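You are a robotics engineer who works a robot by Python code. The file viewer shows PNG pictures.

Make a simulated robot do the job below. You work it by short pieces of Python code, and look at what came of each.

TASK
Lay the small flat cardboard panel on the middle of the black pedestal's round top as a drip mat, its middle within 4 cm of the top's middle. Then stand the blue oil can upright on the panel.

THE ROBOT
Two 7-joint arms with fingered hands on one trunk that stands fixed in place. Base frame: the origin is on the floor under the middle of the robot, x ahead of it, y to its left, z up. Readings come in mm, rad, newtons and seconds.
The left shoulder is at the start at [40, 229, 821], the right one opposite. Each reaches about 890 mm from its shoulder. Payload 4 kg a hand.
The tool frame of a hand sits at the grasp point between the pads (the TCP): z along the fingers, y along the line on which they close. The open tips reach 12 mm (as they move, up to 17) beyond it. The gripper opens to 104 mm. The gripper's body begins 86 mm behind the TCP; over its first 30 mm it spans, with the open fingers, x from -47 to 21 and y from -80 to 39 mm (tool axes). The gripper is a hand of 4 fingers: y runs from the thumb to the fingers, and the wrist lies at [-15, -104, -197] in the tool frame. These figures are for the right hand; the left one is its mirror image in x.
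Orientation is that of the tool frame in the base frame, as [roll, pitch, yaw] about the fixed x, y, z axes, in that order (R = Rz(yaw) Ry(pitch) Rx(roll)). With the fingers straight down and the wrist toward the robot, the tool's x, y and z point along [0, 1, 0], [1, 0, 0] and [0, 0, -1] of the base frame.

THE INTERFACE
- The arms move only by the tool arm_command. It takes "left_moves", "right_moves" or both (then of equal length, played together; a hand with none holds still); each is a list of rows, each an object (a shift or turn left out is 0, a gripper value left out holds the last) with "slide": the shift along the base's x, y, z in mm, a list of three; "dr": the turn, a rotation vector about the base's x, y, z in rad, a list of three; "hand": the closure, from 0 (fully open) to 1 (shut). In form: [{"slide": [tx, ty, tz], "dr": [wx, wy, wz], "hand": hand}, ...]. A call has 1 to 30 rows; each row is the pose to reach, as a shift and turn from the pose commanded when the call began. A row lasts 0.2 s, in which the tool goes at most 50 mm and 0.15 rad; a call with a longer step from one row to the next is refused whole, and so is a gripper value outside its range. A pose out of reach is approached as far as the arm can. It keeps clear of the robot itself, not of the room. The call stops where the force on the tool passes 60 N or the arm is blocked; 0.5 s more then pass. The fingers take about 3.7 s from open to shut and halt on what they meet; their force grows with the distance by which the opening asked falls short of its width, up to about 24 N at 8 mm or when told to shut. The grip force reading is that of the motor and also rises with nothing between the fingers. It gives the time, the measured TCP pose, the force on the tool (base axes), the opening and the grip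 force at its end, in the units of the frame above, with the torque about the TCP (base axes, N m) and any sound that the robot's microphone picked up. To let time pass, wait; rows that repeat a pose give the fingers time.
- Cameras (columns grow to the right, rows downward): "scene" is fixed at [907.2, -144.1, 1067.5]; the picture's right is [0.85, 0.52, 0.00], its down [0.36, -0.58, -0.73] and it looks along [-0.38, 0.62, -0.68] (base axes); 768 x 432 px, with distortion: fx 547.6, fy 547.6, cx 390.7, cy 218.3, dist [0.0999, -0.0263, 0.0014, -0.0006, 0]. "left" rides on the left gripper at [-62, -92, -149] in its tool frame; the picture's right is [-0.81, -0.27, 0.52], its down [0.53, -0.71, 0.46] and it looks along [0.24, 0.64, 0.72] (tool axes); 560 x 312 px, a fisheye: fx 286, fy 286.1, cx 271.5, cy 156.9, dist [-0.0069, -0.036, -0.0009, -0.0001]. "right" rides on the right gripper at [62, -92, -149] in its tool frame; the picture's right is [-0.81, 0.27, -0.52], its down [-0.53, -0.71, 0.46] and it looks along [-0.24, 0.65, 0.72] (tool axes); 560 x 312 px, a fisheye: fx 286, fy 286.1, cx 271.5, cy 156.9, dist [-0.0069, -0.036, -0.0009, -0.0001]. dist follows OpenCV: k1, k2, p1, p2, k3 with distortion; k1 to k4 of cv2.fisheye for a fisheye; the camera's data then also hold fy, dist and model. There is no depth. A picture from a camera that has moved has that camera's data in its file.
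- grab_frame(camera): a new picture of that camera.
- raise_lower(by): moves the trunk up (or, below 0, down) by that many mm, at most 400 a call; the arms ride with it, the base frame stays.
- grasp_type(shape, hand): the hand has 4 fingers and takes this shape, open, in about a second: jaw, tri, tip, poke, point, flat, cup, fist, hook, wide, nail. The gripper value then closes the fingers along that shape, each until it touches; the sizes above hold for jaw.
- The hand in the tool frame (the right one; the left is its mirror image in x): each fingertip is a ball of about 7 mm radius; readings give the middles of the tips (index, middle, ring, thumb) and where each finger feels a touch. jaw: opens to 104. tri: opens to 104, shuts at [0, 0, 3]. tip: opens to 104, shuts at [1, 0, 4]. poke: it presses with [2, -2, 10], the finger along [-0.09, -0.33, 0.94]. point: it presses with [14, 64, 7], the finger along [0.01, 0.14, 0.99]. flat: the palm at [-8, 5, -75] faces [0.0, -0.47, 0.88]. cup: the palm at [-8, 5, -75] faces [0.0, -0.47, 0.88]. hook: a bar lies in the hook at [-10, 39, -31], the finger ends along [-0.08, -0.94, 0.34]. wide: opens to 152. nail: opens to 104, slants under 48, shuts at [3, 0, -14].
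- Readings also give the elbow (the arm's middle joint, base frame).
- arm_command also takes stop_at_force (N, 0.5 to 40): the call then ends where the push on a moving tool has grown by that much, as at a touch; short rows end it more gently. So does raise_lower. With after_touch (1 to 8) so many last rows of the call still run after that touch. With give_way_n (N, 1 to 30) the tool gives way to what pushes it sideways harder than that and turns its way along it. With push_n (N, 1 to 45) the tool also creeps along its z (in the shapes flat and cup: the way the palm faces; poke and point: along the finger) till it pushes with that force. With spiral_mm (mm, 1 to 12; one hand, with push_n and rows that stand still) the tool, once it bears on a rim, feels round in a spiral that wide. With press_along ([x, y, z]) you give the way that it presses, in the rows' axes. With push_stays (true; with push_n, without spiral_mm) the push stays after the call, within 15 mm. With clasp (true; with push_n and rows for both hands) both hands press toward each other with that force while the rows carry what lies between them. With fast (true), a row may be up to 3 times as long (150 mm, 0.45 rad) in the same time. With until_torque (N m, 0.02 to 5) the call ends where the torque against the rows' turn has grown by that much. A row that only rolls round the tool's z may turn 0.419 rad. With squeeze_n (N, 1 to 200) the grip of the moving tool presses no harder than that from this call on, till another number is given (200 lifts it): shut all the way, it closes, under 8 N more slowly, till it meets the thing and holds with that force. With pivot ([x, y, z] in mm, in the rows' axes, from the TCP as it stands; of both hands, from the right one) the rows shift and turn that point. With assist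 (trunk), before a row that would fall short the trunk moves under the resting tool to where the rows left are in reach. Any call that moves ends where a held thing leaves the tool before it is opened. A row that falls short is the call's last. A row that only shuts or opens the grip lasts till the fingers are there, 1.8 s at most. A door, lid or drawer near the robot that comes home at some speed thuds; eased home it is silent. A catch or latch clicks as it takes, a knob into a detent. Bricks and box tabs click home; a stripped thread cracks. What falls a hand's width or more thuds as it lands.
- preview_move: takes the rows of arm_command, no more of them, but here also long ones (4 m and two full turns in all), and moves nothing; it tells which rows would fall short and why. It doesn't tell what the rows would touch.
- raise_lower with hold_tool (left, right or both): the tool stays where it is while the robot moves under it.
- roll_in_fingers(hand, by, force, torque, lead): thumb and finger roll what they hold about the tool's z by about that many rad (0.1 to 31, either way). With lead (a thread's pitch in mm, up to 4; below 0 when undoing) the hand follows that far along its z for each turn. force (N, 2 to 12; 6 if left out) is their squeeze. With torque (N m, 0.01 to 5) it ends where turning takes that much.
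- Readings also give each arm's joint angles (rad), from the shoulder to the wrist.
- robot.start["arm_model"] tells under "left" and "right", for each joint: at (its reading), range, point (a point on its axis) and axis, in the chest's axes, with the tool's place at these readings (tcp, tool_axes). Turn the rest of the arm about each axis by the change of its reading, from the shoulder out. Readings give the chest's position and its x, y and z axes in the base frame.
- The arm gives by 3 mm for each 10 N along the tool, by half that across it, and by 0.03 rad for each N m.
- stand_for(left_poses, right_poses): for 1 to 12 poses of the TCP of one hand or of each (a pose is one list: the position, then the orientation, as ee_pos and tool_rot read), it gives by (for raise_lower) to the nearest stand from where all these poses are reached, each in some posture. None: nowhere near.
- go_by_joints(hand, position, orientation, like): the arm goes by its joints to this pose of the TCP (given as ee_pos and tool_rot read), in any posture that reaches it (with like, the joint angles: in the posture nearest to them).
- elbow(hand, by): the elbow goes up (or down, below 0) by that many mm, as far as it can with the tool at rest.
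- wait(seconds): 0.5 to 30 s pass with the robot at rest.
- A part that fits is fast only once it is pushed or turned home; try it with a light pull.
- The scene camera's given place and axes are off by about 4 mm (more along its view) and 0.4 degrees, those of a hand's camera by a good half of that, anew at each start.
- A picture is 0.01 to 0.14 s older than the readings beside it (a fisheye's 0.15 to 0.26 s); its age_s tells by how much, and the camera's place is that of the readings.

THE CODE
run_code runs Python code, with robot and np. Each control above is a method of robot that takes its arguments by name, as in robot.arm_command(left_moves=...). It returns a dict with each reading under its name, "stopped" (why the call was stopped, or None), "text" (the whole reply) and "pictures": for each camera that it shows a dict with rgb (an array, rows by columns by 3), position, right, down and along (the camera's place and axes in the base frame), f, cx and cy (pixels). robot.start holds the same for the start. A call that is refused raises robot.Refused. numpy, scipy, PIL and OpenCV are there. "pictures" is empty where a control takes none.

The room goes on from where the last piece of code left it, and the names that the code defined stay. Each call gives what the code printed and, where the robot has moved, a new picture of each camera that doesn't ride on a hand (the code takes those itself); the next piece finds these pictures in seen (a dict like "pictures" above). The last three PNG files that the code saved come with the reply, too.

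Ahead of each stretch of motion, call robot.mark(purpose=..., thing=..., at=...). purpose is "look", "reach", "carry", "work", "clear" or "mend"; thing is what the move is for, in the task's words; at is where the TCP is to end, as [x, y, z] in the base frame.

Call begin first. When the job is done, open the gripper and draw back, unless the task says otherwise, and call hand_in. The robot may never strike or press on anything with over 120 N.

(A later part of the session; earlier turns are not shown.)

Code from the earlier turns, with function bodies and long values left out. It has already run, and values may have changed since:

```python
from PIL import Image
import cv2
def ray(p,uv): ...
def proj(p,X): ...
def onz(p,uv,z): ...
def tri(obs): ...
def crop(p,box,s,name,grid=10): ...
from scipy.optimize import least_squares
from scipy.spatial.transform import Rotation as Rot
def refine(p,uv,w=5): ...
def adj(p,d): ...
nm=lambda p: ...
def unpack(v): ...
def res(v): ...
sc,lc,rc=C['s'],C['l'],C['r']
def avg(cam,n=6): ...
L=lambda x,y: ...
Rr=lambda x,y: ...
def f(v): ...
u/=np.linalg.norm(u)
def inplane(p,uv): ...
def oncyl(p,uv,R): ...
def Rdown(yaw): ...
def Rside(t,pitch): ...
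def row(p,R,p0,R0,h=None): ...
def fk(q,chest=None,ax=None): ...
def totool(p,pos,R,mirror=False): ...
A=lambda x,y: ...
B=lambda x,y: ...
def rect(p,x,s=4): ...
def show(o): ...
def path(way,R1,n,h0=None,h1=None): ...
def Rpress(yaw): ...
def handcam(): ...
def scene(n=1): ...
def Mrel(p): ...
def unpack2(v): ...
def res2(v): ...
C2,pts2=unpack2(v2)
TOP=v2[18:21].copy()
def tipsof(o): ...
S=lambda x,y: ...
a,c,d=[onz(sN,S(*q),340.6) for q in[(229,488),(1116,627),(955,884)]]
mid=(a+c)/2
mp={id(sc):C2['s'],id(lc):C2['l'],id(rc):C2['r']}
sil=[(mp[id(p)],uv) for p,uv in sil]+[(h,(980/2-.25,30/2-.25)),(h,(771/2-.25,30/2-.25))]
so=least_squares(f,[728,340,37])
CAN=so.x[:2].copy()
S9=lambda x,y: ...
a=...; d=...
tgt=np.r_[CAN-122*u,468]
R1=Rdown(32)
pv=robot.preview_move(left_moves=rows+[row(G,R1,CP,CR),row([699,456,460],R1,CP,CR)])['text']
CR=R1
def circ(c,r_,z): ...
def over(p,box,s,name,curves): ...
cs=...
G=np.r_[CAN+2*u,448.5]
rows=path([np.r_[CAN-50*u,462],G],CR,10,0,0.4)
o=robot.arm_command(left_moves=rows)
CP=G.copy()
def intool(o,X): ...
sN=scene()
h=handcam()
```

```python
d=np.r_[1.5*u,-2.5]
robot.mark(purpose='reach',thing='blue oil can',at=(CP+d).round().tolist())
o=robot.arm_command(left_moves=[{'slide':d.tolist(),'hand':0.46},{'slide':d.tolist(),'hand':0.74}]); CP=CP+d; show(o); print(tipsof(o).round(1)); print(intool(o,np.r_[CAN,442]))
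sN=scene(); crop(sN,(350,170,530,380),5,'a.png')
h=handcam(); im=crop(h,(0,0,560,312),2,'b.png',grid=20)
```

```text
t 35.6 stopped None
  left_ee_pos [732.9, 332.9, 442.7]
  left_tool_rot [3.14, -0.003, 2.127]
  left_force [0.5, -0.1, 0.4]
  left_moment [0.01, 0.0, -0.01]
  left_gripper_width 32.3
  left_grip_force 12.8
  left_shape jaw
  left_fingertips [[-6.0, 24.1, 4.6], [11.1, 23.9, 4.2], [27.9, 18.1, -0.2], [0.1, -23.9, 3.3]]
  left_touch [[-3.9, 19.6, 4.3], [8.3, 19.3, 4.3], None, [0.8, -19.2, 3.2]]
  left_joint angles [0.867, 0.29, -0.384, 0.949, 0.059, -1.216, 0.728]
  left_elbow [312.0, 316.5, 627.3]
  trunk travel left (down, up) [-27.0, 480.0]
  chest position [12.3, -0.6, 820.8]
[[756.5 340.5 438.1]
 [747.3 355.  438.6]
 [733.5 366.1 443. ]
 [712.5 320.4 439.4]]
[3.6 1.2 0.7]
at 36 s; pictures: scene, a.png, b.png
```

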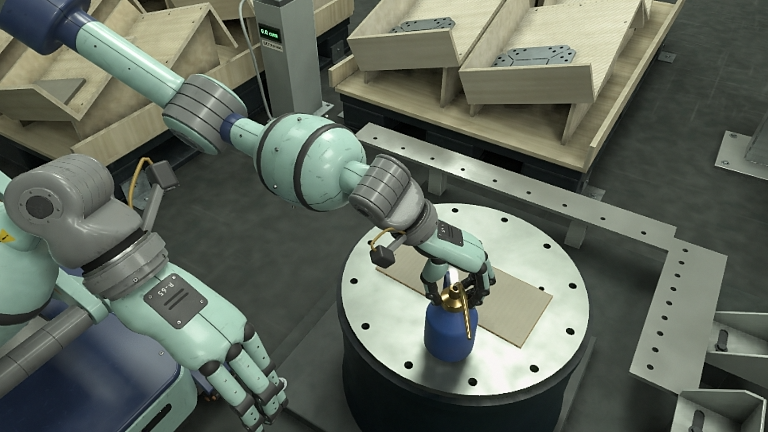

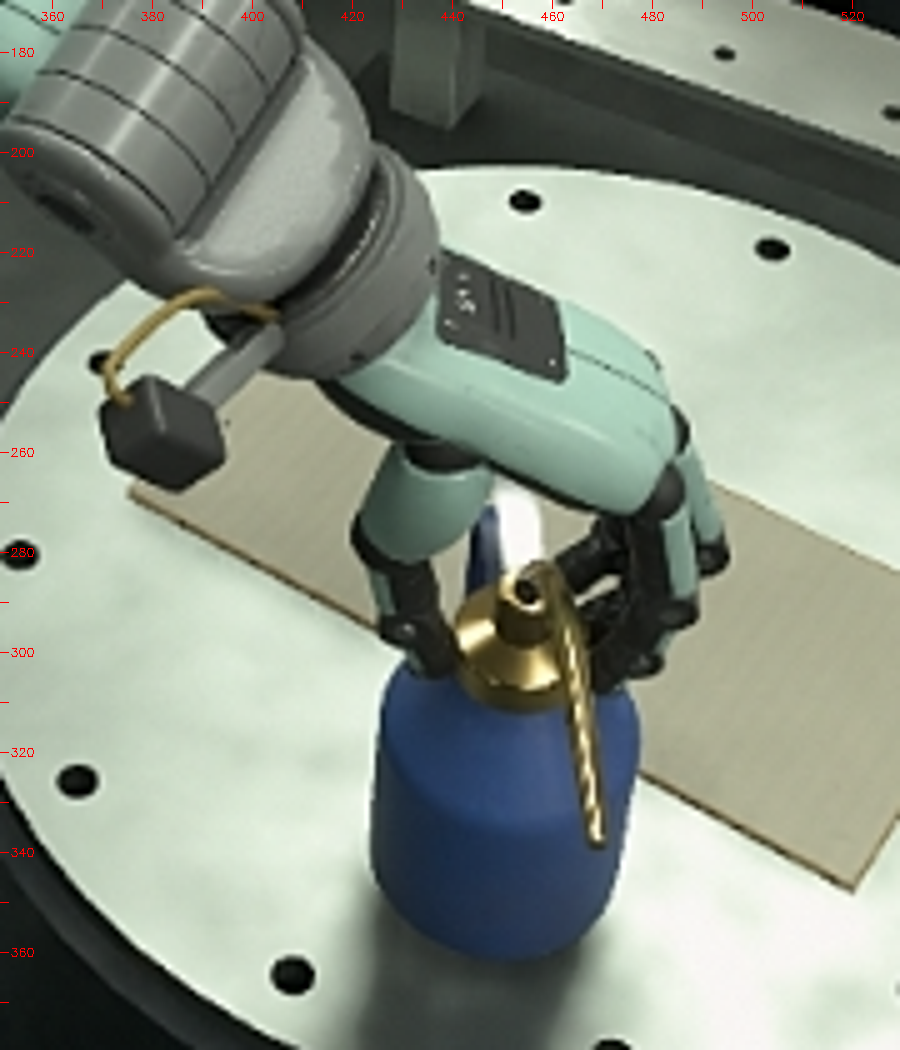

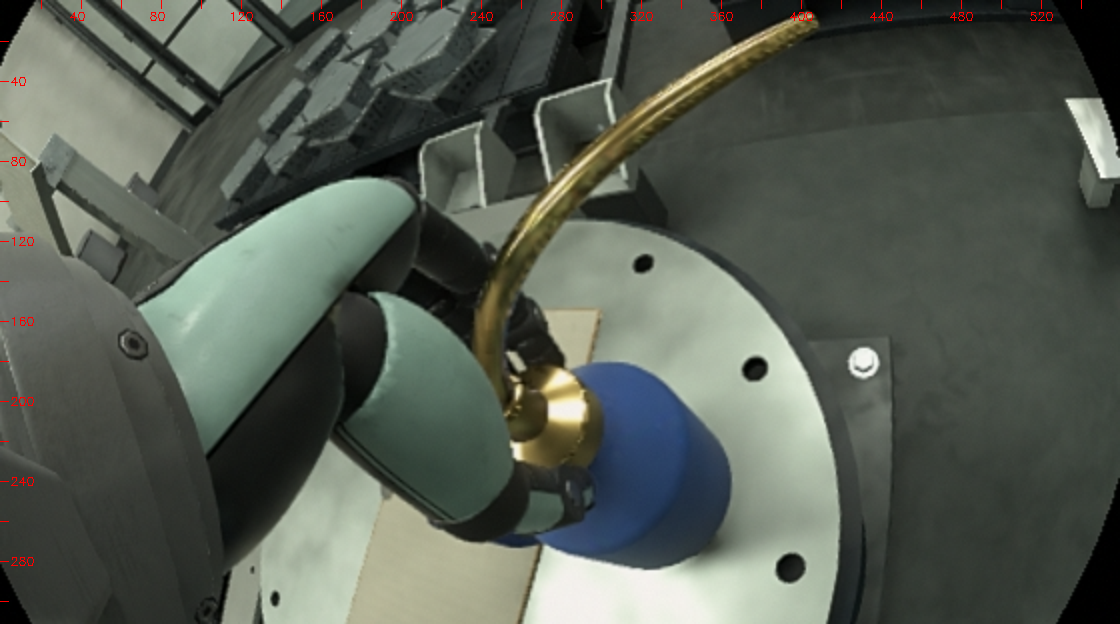

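```python
robot.mark(purpose='carry',thing='blue oil can',at=[698,455,447])
rows=[{'slide':[0,0,0],'hand':0.78}]+[{'slide':[0,0,z]} for z in (3,9,16,22,25)]
o=robot.arm_command(left_moves=rows); CP=CP+[0,0,25]; show(o)
sN=scene(); crop(sN,(350,170,530,380),5,'a.png')
h=handcam(); im=crop(h,(0,0,560,312),2,'b.png',grid=20)
```

```text
t 37.3 stopped None
  left_ee_pos [733.6, 333.8, 468.9]
  left_tool_rot [-3.141, -0.003, 2.127]
  left_force [-0.2, 0.3, -3.4]
  left_moment [0.0, -0.03, -0.03]
  left_gripper_width 29.4
  left_grip_force 19.2
  left_shape jaw
  left_fingertips [[-6.0, 24.1, 4.6], [11.1, 23.9, 4.2], [27.9, 18.1, -0.2], [-0.4, -22.6, 3.5]]
  left_touch [[-4.2, 20.0, 3.9], [8.6, 19.8, 4.1], None, [1.3, -18.7, 3.1]]
  left_joint angles [0.887, 0.297, -0.375, 0.995, 0.068, -1.279, 0.712]
  left_elbow [316.1, 321.8, 632.7]
  trunk travel left (down, up) [-27.0, 480.0]
  chest position [11.7, 0.4, 821.6]
at 37 s; pictures: scene, a.png, b.png
```

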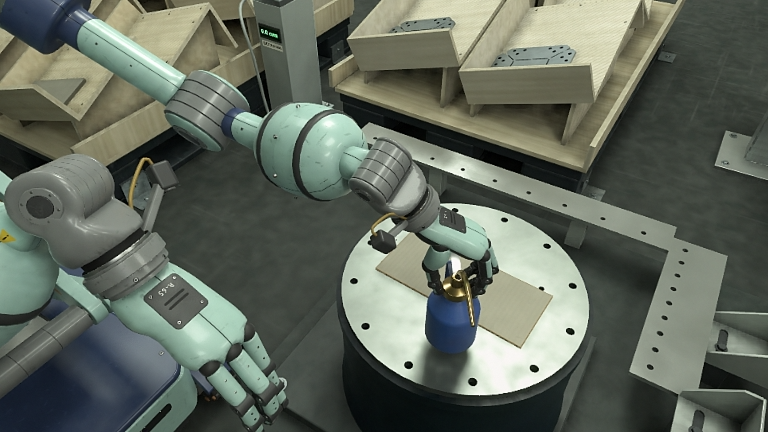

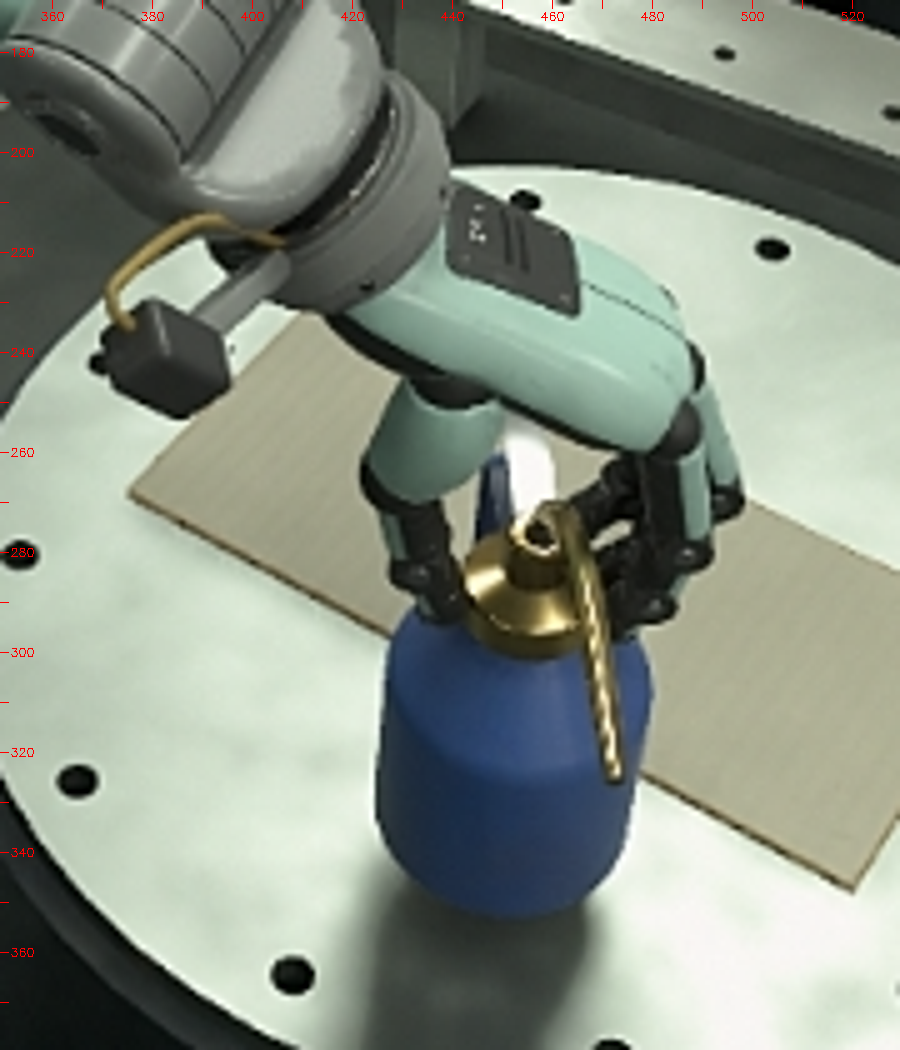

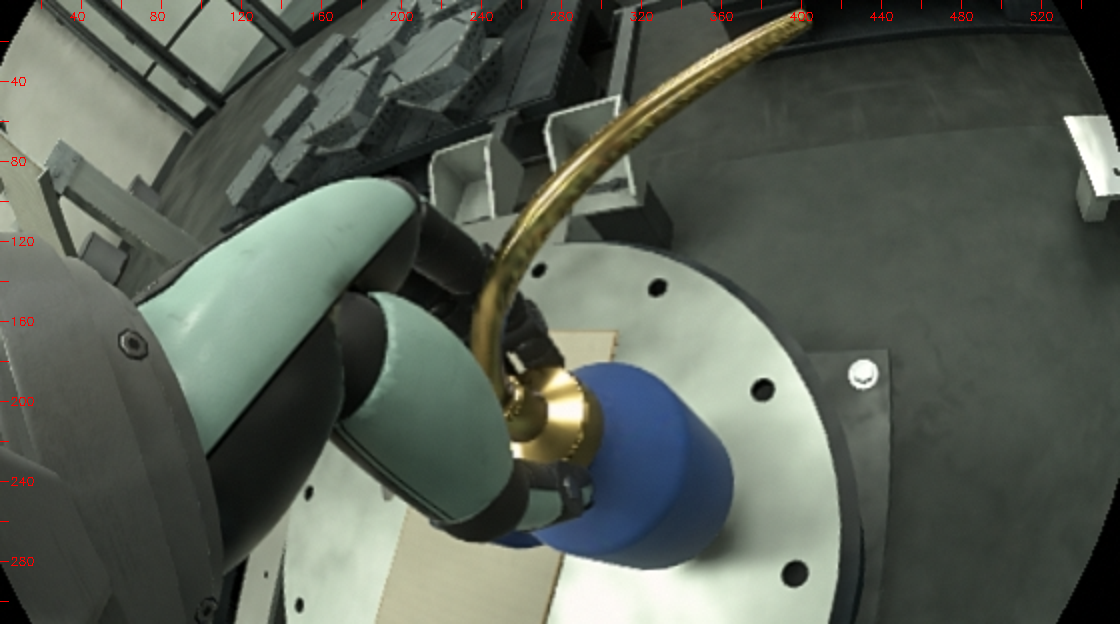

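```python
tgt=np.r_[mid[:2]+3*u,453]
robot.mark(purpose='carry',thing='blue oil can',at=[round(tgt[0]),round(tgt[1]),446])
rows=path([np.r_[CP[:2]+.55*(tgt[:2]-CP[:2]),472],np.r_[CP[:2]+.9*(tgt[:2]-CP[:2]),463],tgt],CR,11)
o=robot.arm_command(left_moves=rows); CP=tgt.copy(); print(o['left_ee_pos'],o['left_force'],o['stopped'])
assert o['stopped'] is None
o=robot.arm_command(left_moves=[{'slide':[0,0,-z]} for z in (2,4,5.5,7,8,9)],stop_at_force=3.5); show(o)
sN=scene(); crop(sN,(330,140,600,380),5,'a.png')
h=handcam(); im=crop(h,(0,0,560,312),2,'b.png',grid=20)
```

```text
[697.5, 456.9, 451.4] [0.8, -0.2, -4.9] None
t 41.2 stopped stopped in row 4 (left hand): the force on the tool changed by as much as was asked; the commanded pose now lies on the row's line, as far along as the tool got
  left_ee_pos [697.9, 455.2, 447.7]
  left_tool_rot [3.14, -0.003, 2.127]
  left_force [0.0, 0.0, -1.5]
  left_moment [0.01, 0.01, -0.01]
  left_gripper_width 29.5
  left_grip_force 19.8
  left_shape jaw
  left_fingertips [[-6.6, 23.1, 3.6], [11.7, 23.9, 4.7], [27.9, 18.1, -0.2], [0.1, -24.3, 3.4]]
  left_touch [[-3.8, 20.5, 4.4], [9.2, 19.3, 4.0], None, [0.9, -19.6, 2.7]]
  left_joint angles [0.785, 0.496, -0.29, 1.023, 0.227, -1.173, 0.564]
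  left_elbow [280.7, 381.7, 625.0]
  trunk travel left (down, up) [-27.0, 480.0]
  chest position [11.5, 0.3, 821.4]
at 41 s; pictures: scene, a.png, b.png
```

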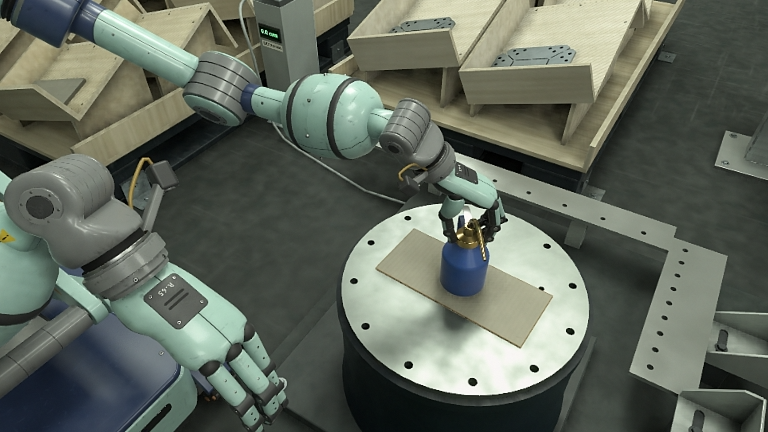

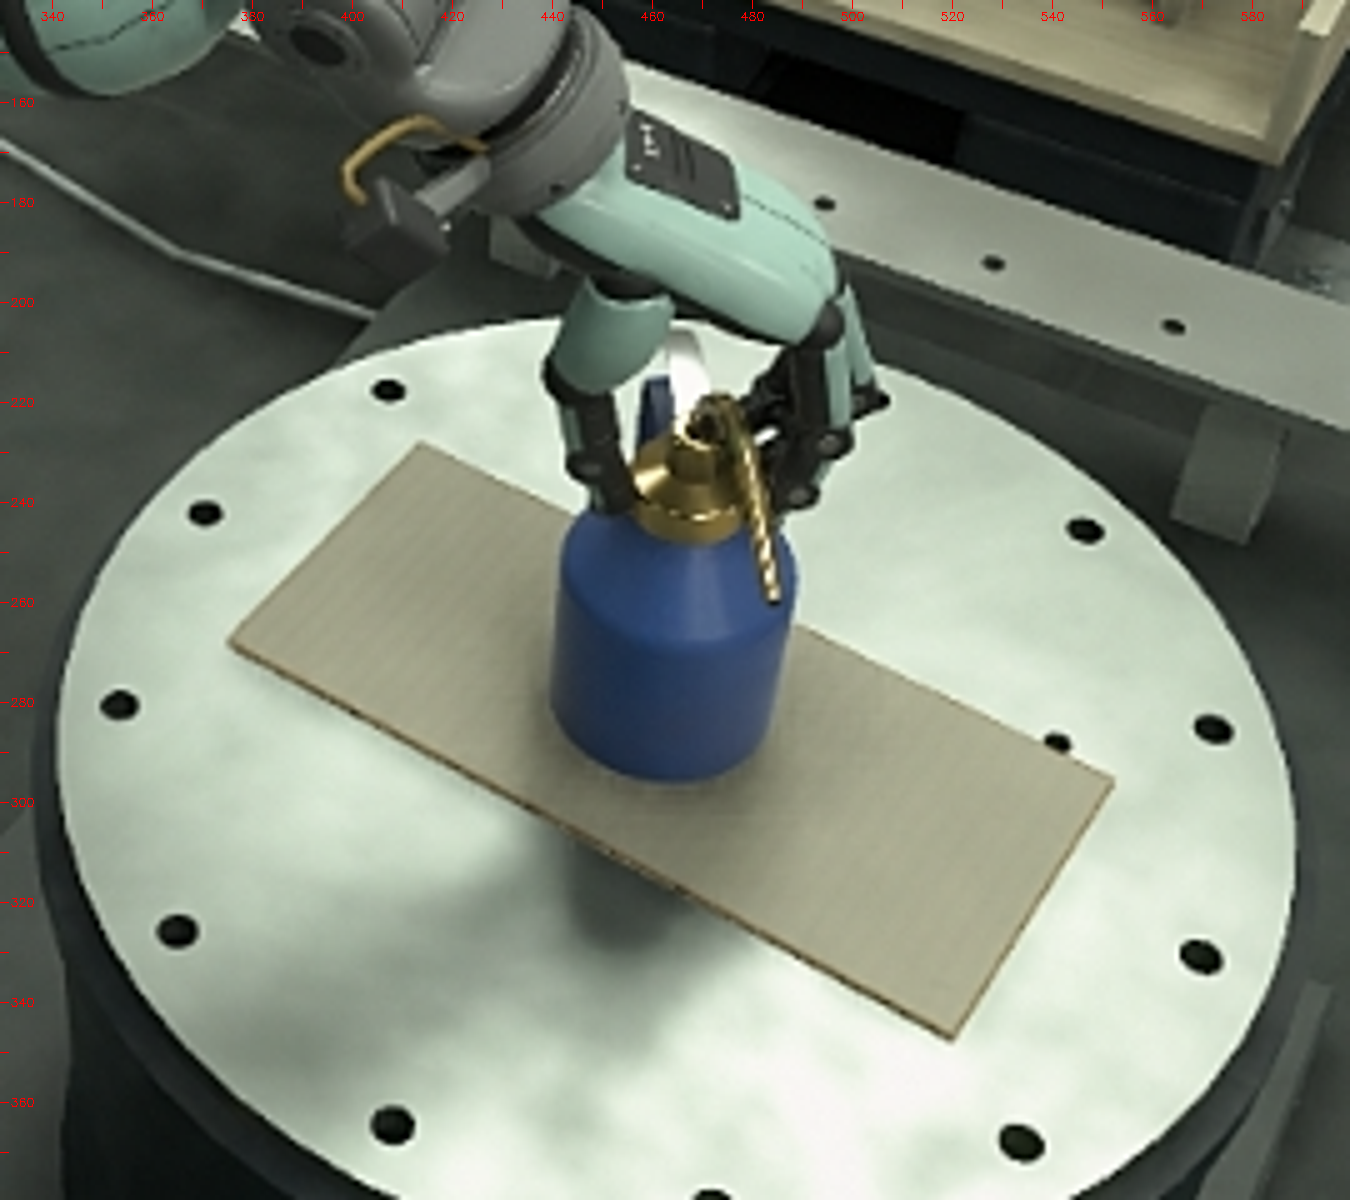

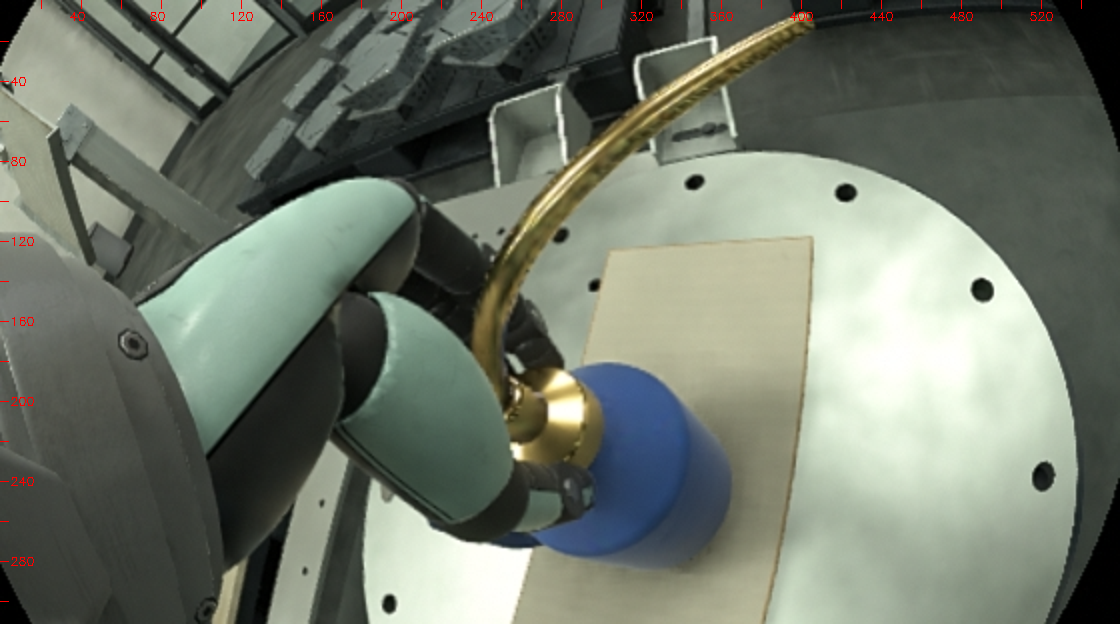

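```python
CP=np.r_[CP[:2],449]
tgt=np.array([520,490,600.])
rows=path([[686,475,485],[645,498,545],tgt],Rdown(25),13,0.35,0)
pv=robot.preview_move(left_moves=rows)['text'];print(pv); assert 'every row' in pv
robot.mark(purpose='clear',thing='blue oil can',at=tgt.tolist())
o=robot.arm_command(left_moves=[{'hand':0.35}]); print(o['left_gripper_width'],o.get('left_touch'),o['stopped'])
assert o['left_gripper_width']>58 and not any(o.get('left_touch') or [])
o=robot.arm_command(left_moves=rows); show(o)
sN=scene(2)
S=lambda x,y:(330+x/5-.5,140+y/5-.5)
cs=[circ(mid,19.5,451.5),circ(mid,39,412.5),circ(mid,39,342.5),circ(TOP,210,337)]
over(sN,(330,140,600,410),5,'a.png',cs)
h=handcam(); over(h,(0,0,560,312),2,'b.png',cs)
```

```text
every row is in reach
left fingertips at the last pose, as now bent (base frame): [[543.0, 494.0, 595.0], [536.0, 511.0, 595.0], [524.0, 522.0, 599.0], [498.0, 480.0, 596.0]]
67.2 None None
t 45.9 stopped None
  left_ee_pos [519.0, 489.4, 600.5]
  left_tool_rot [3.138, -0.004, 2.012]
  left_force [-0.2, -0.3, 0.3]
  left_moment [-0.01, -0.02, 0.04]
  left_gripper_width 101.7
  left_grip_force 0.1
  left_shape jaw
  left_fingertips [[-6.9, 58.8, 3.2], [10.3, 59.0, 4.7], [27.9, 60.2, -0.6], [-0.1, -58.7, 1.6]]
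  left_joint angles [0.367, 0.871, 0.098, 1.902, 0.607, -1.662, 0.529]
  left_elbow [145.9, 495.3, 627.1]
  trunk travel left (down, up) [-27.0, 480.0]
  chest position [11.2, 0.2, 821.3]
at 46 s; pictures: scene, a.png, b.png
```

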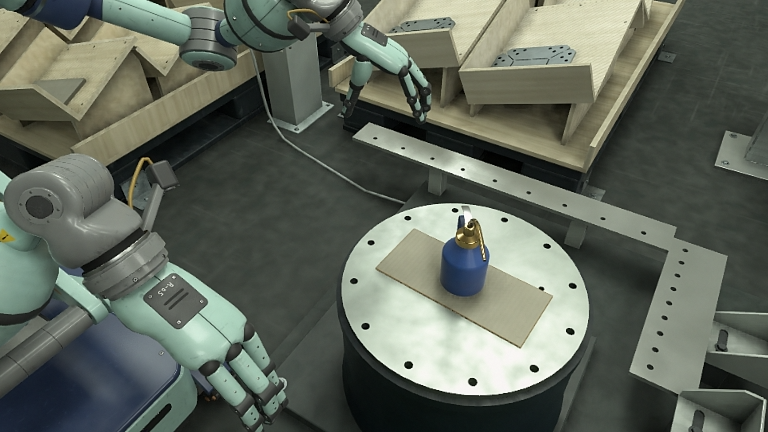

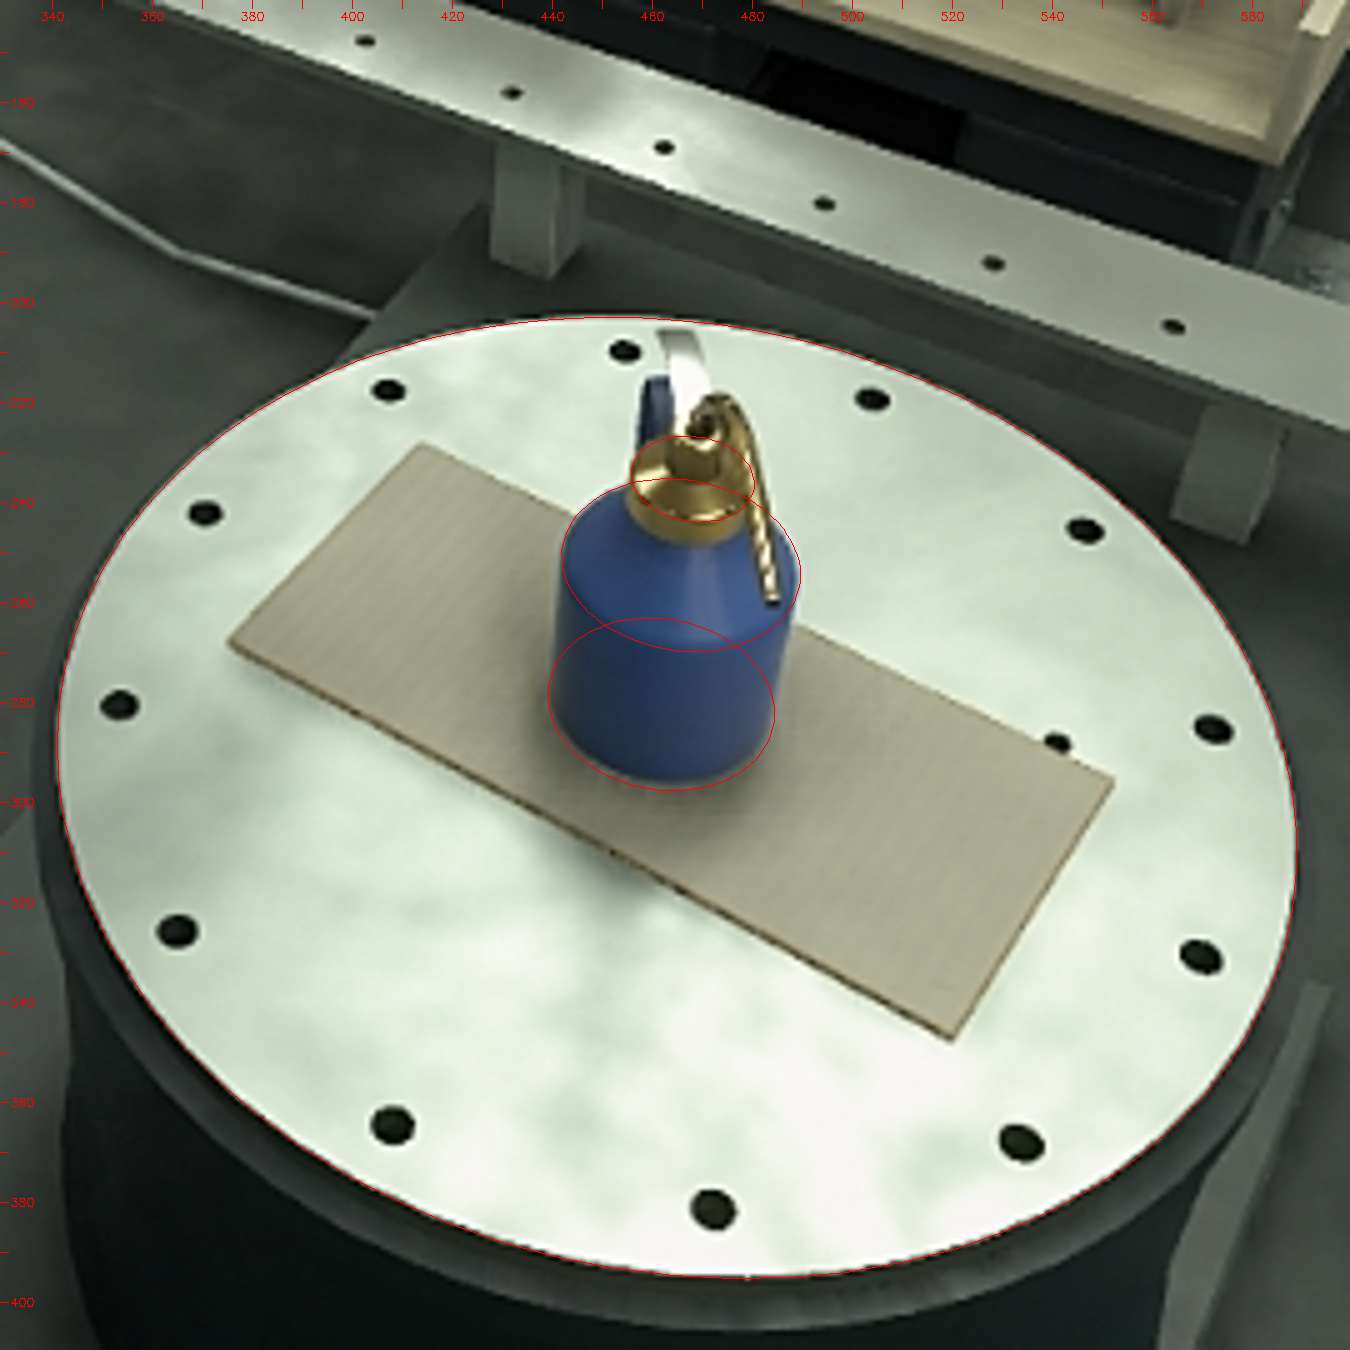

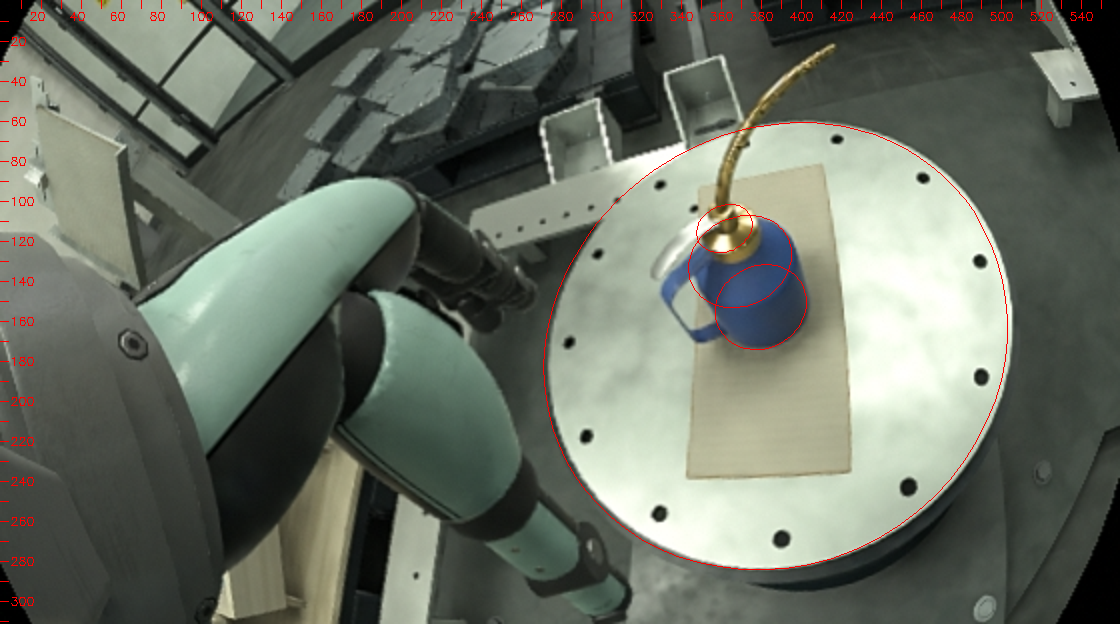

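Request:
hand_in()

```text
Handed in.
```

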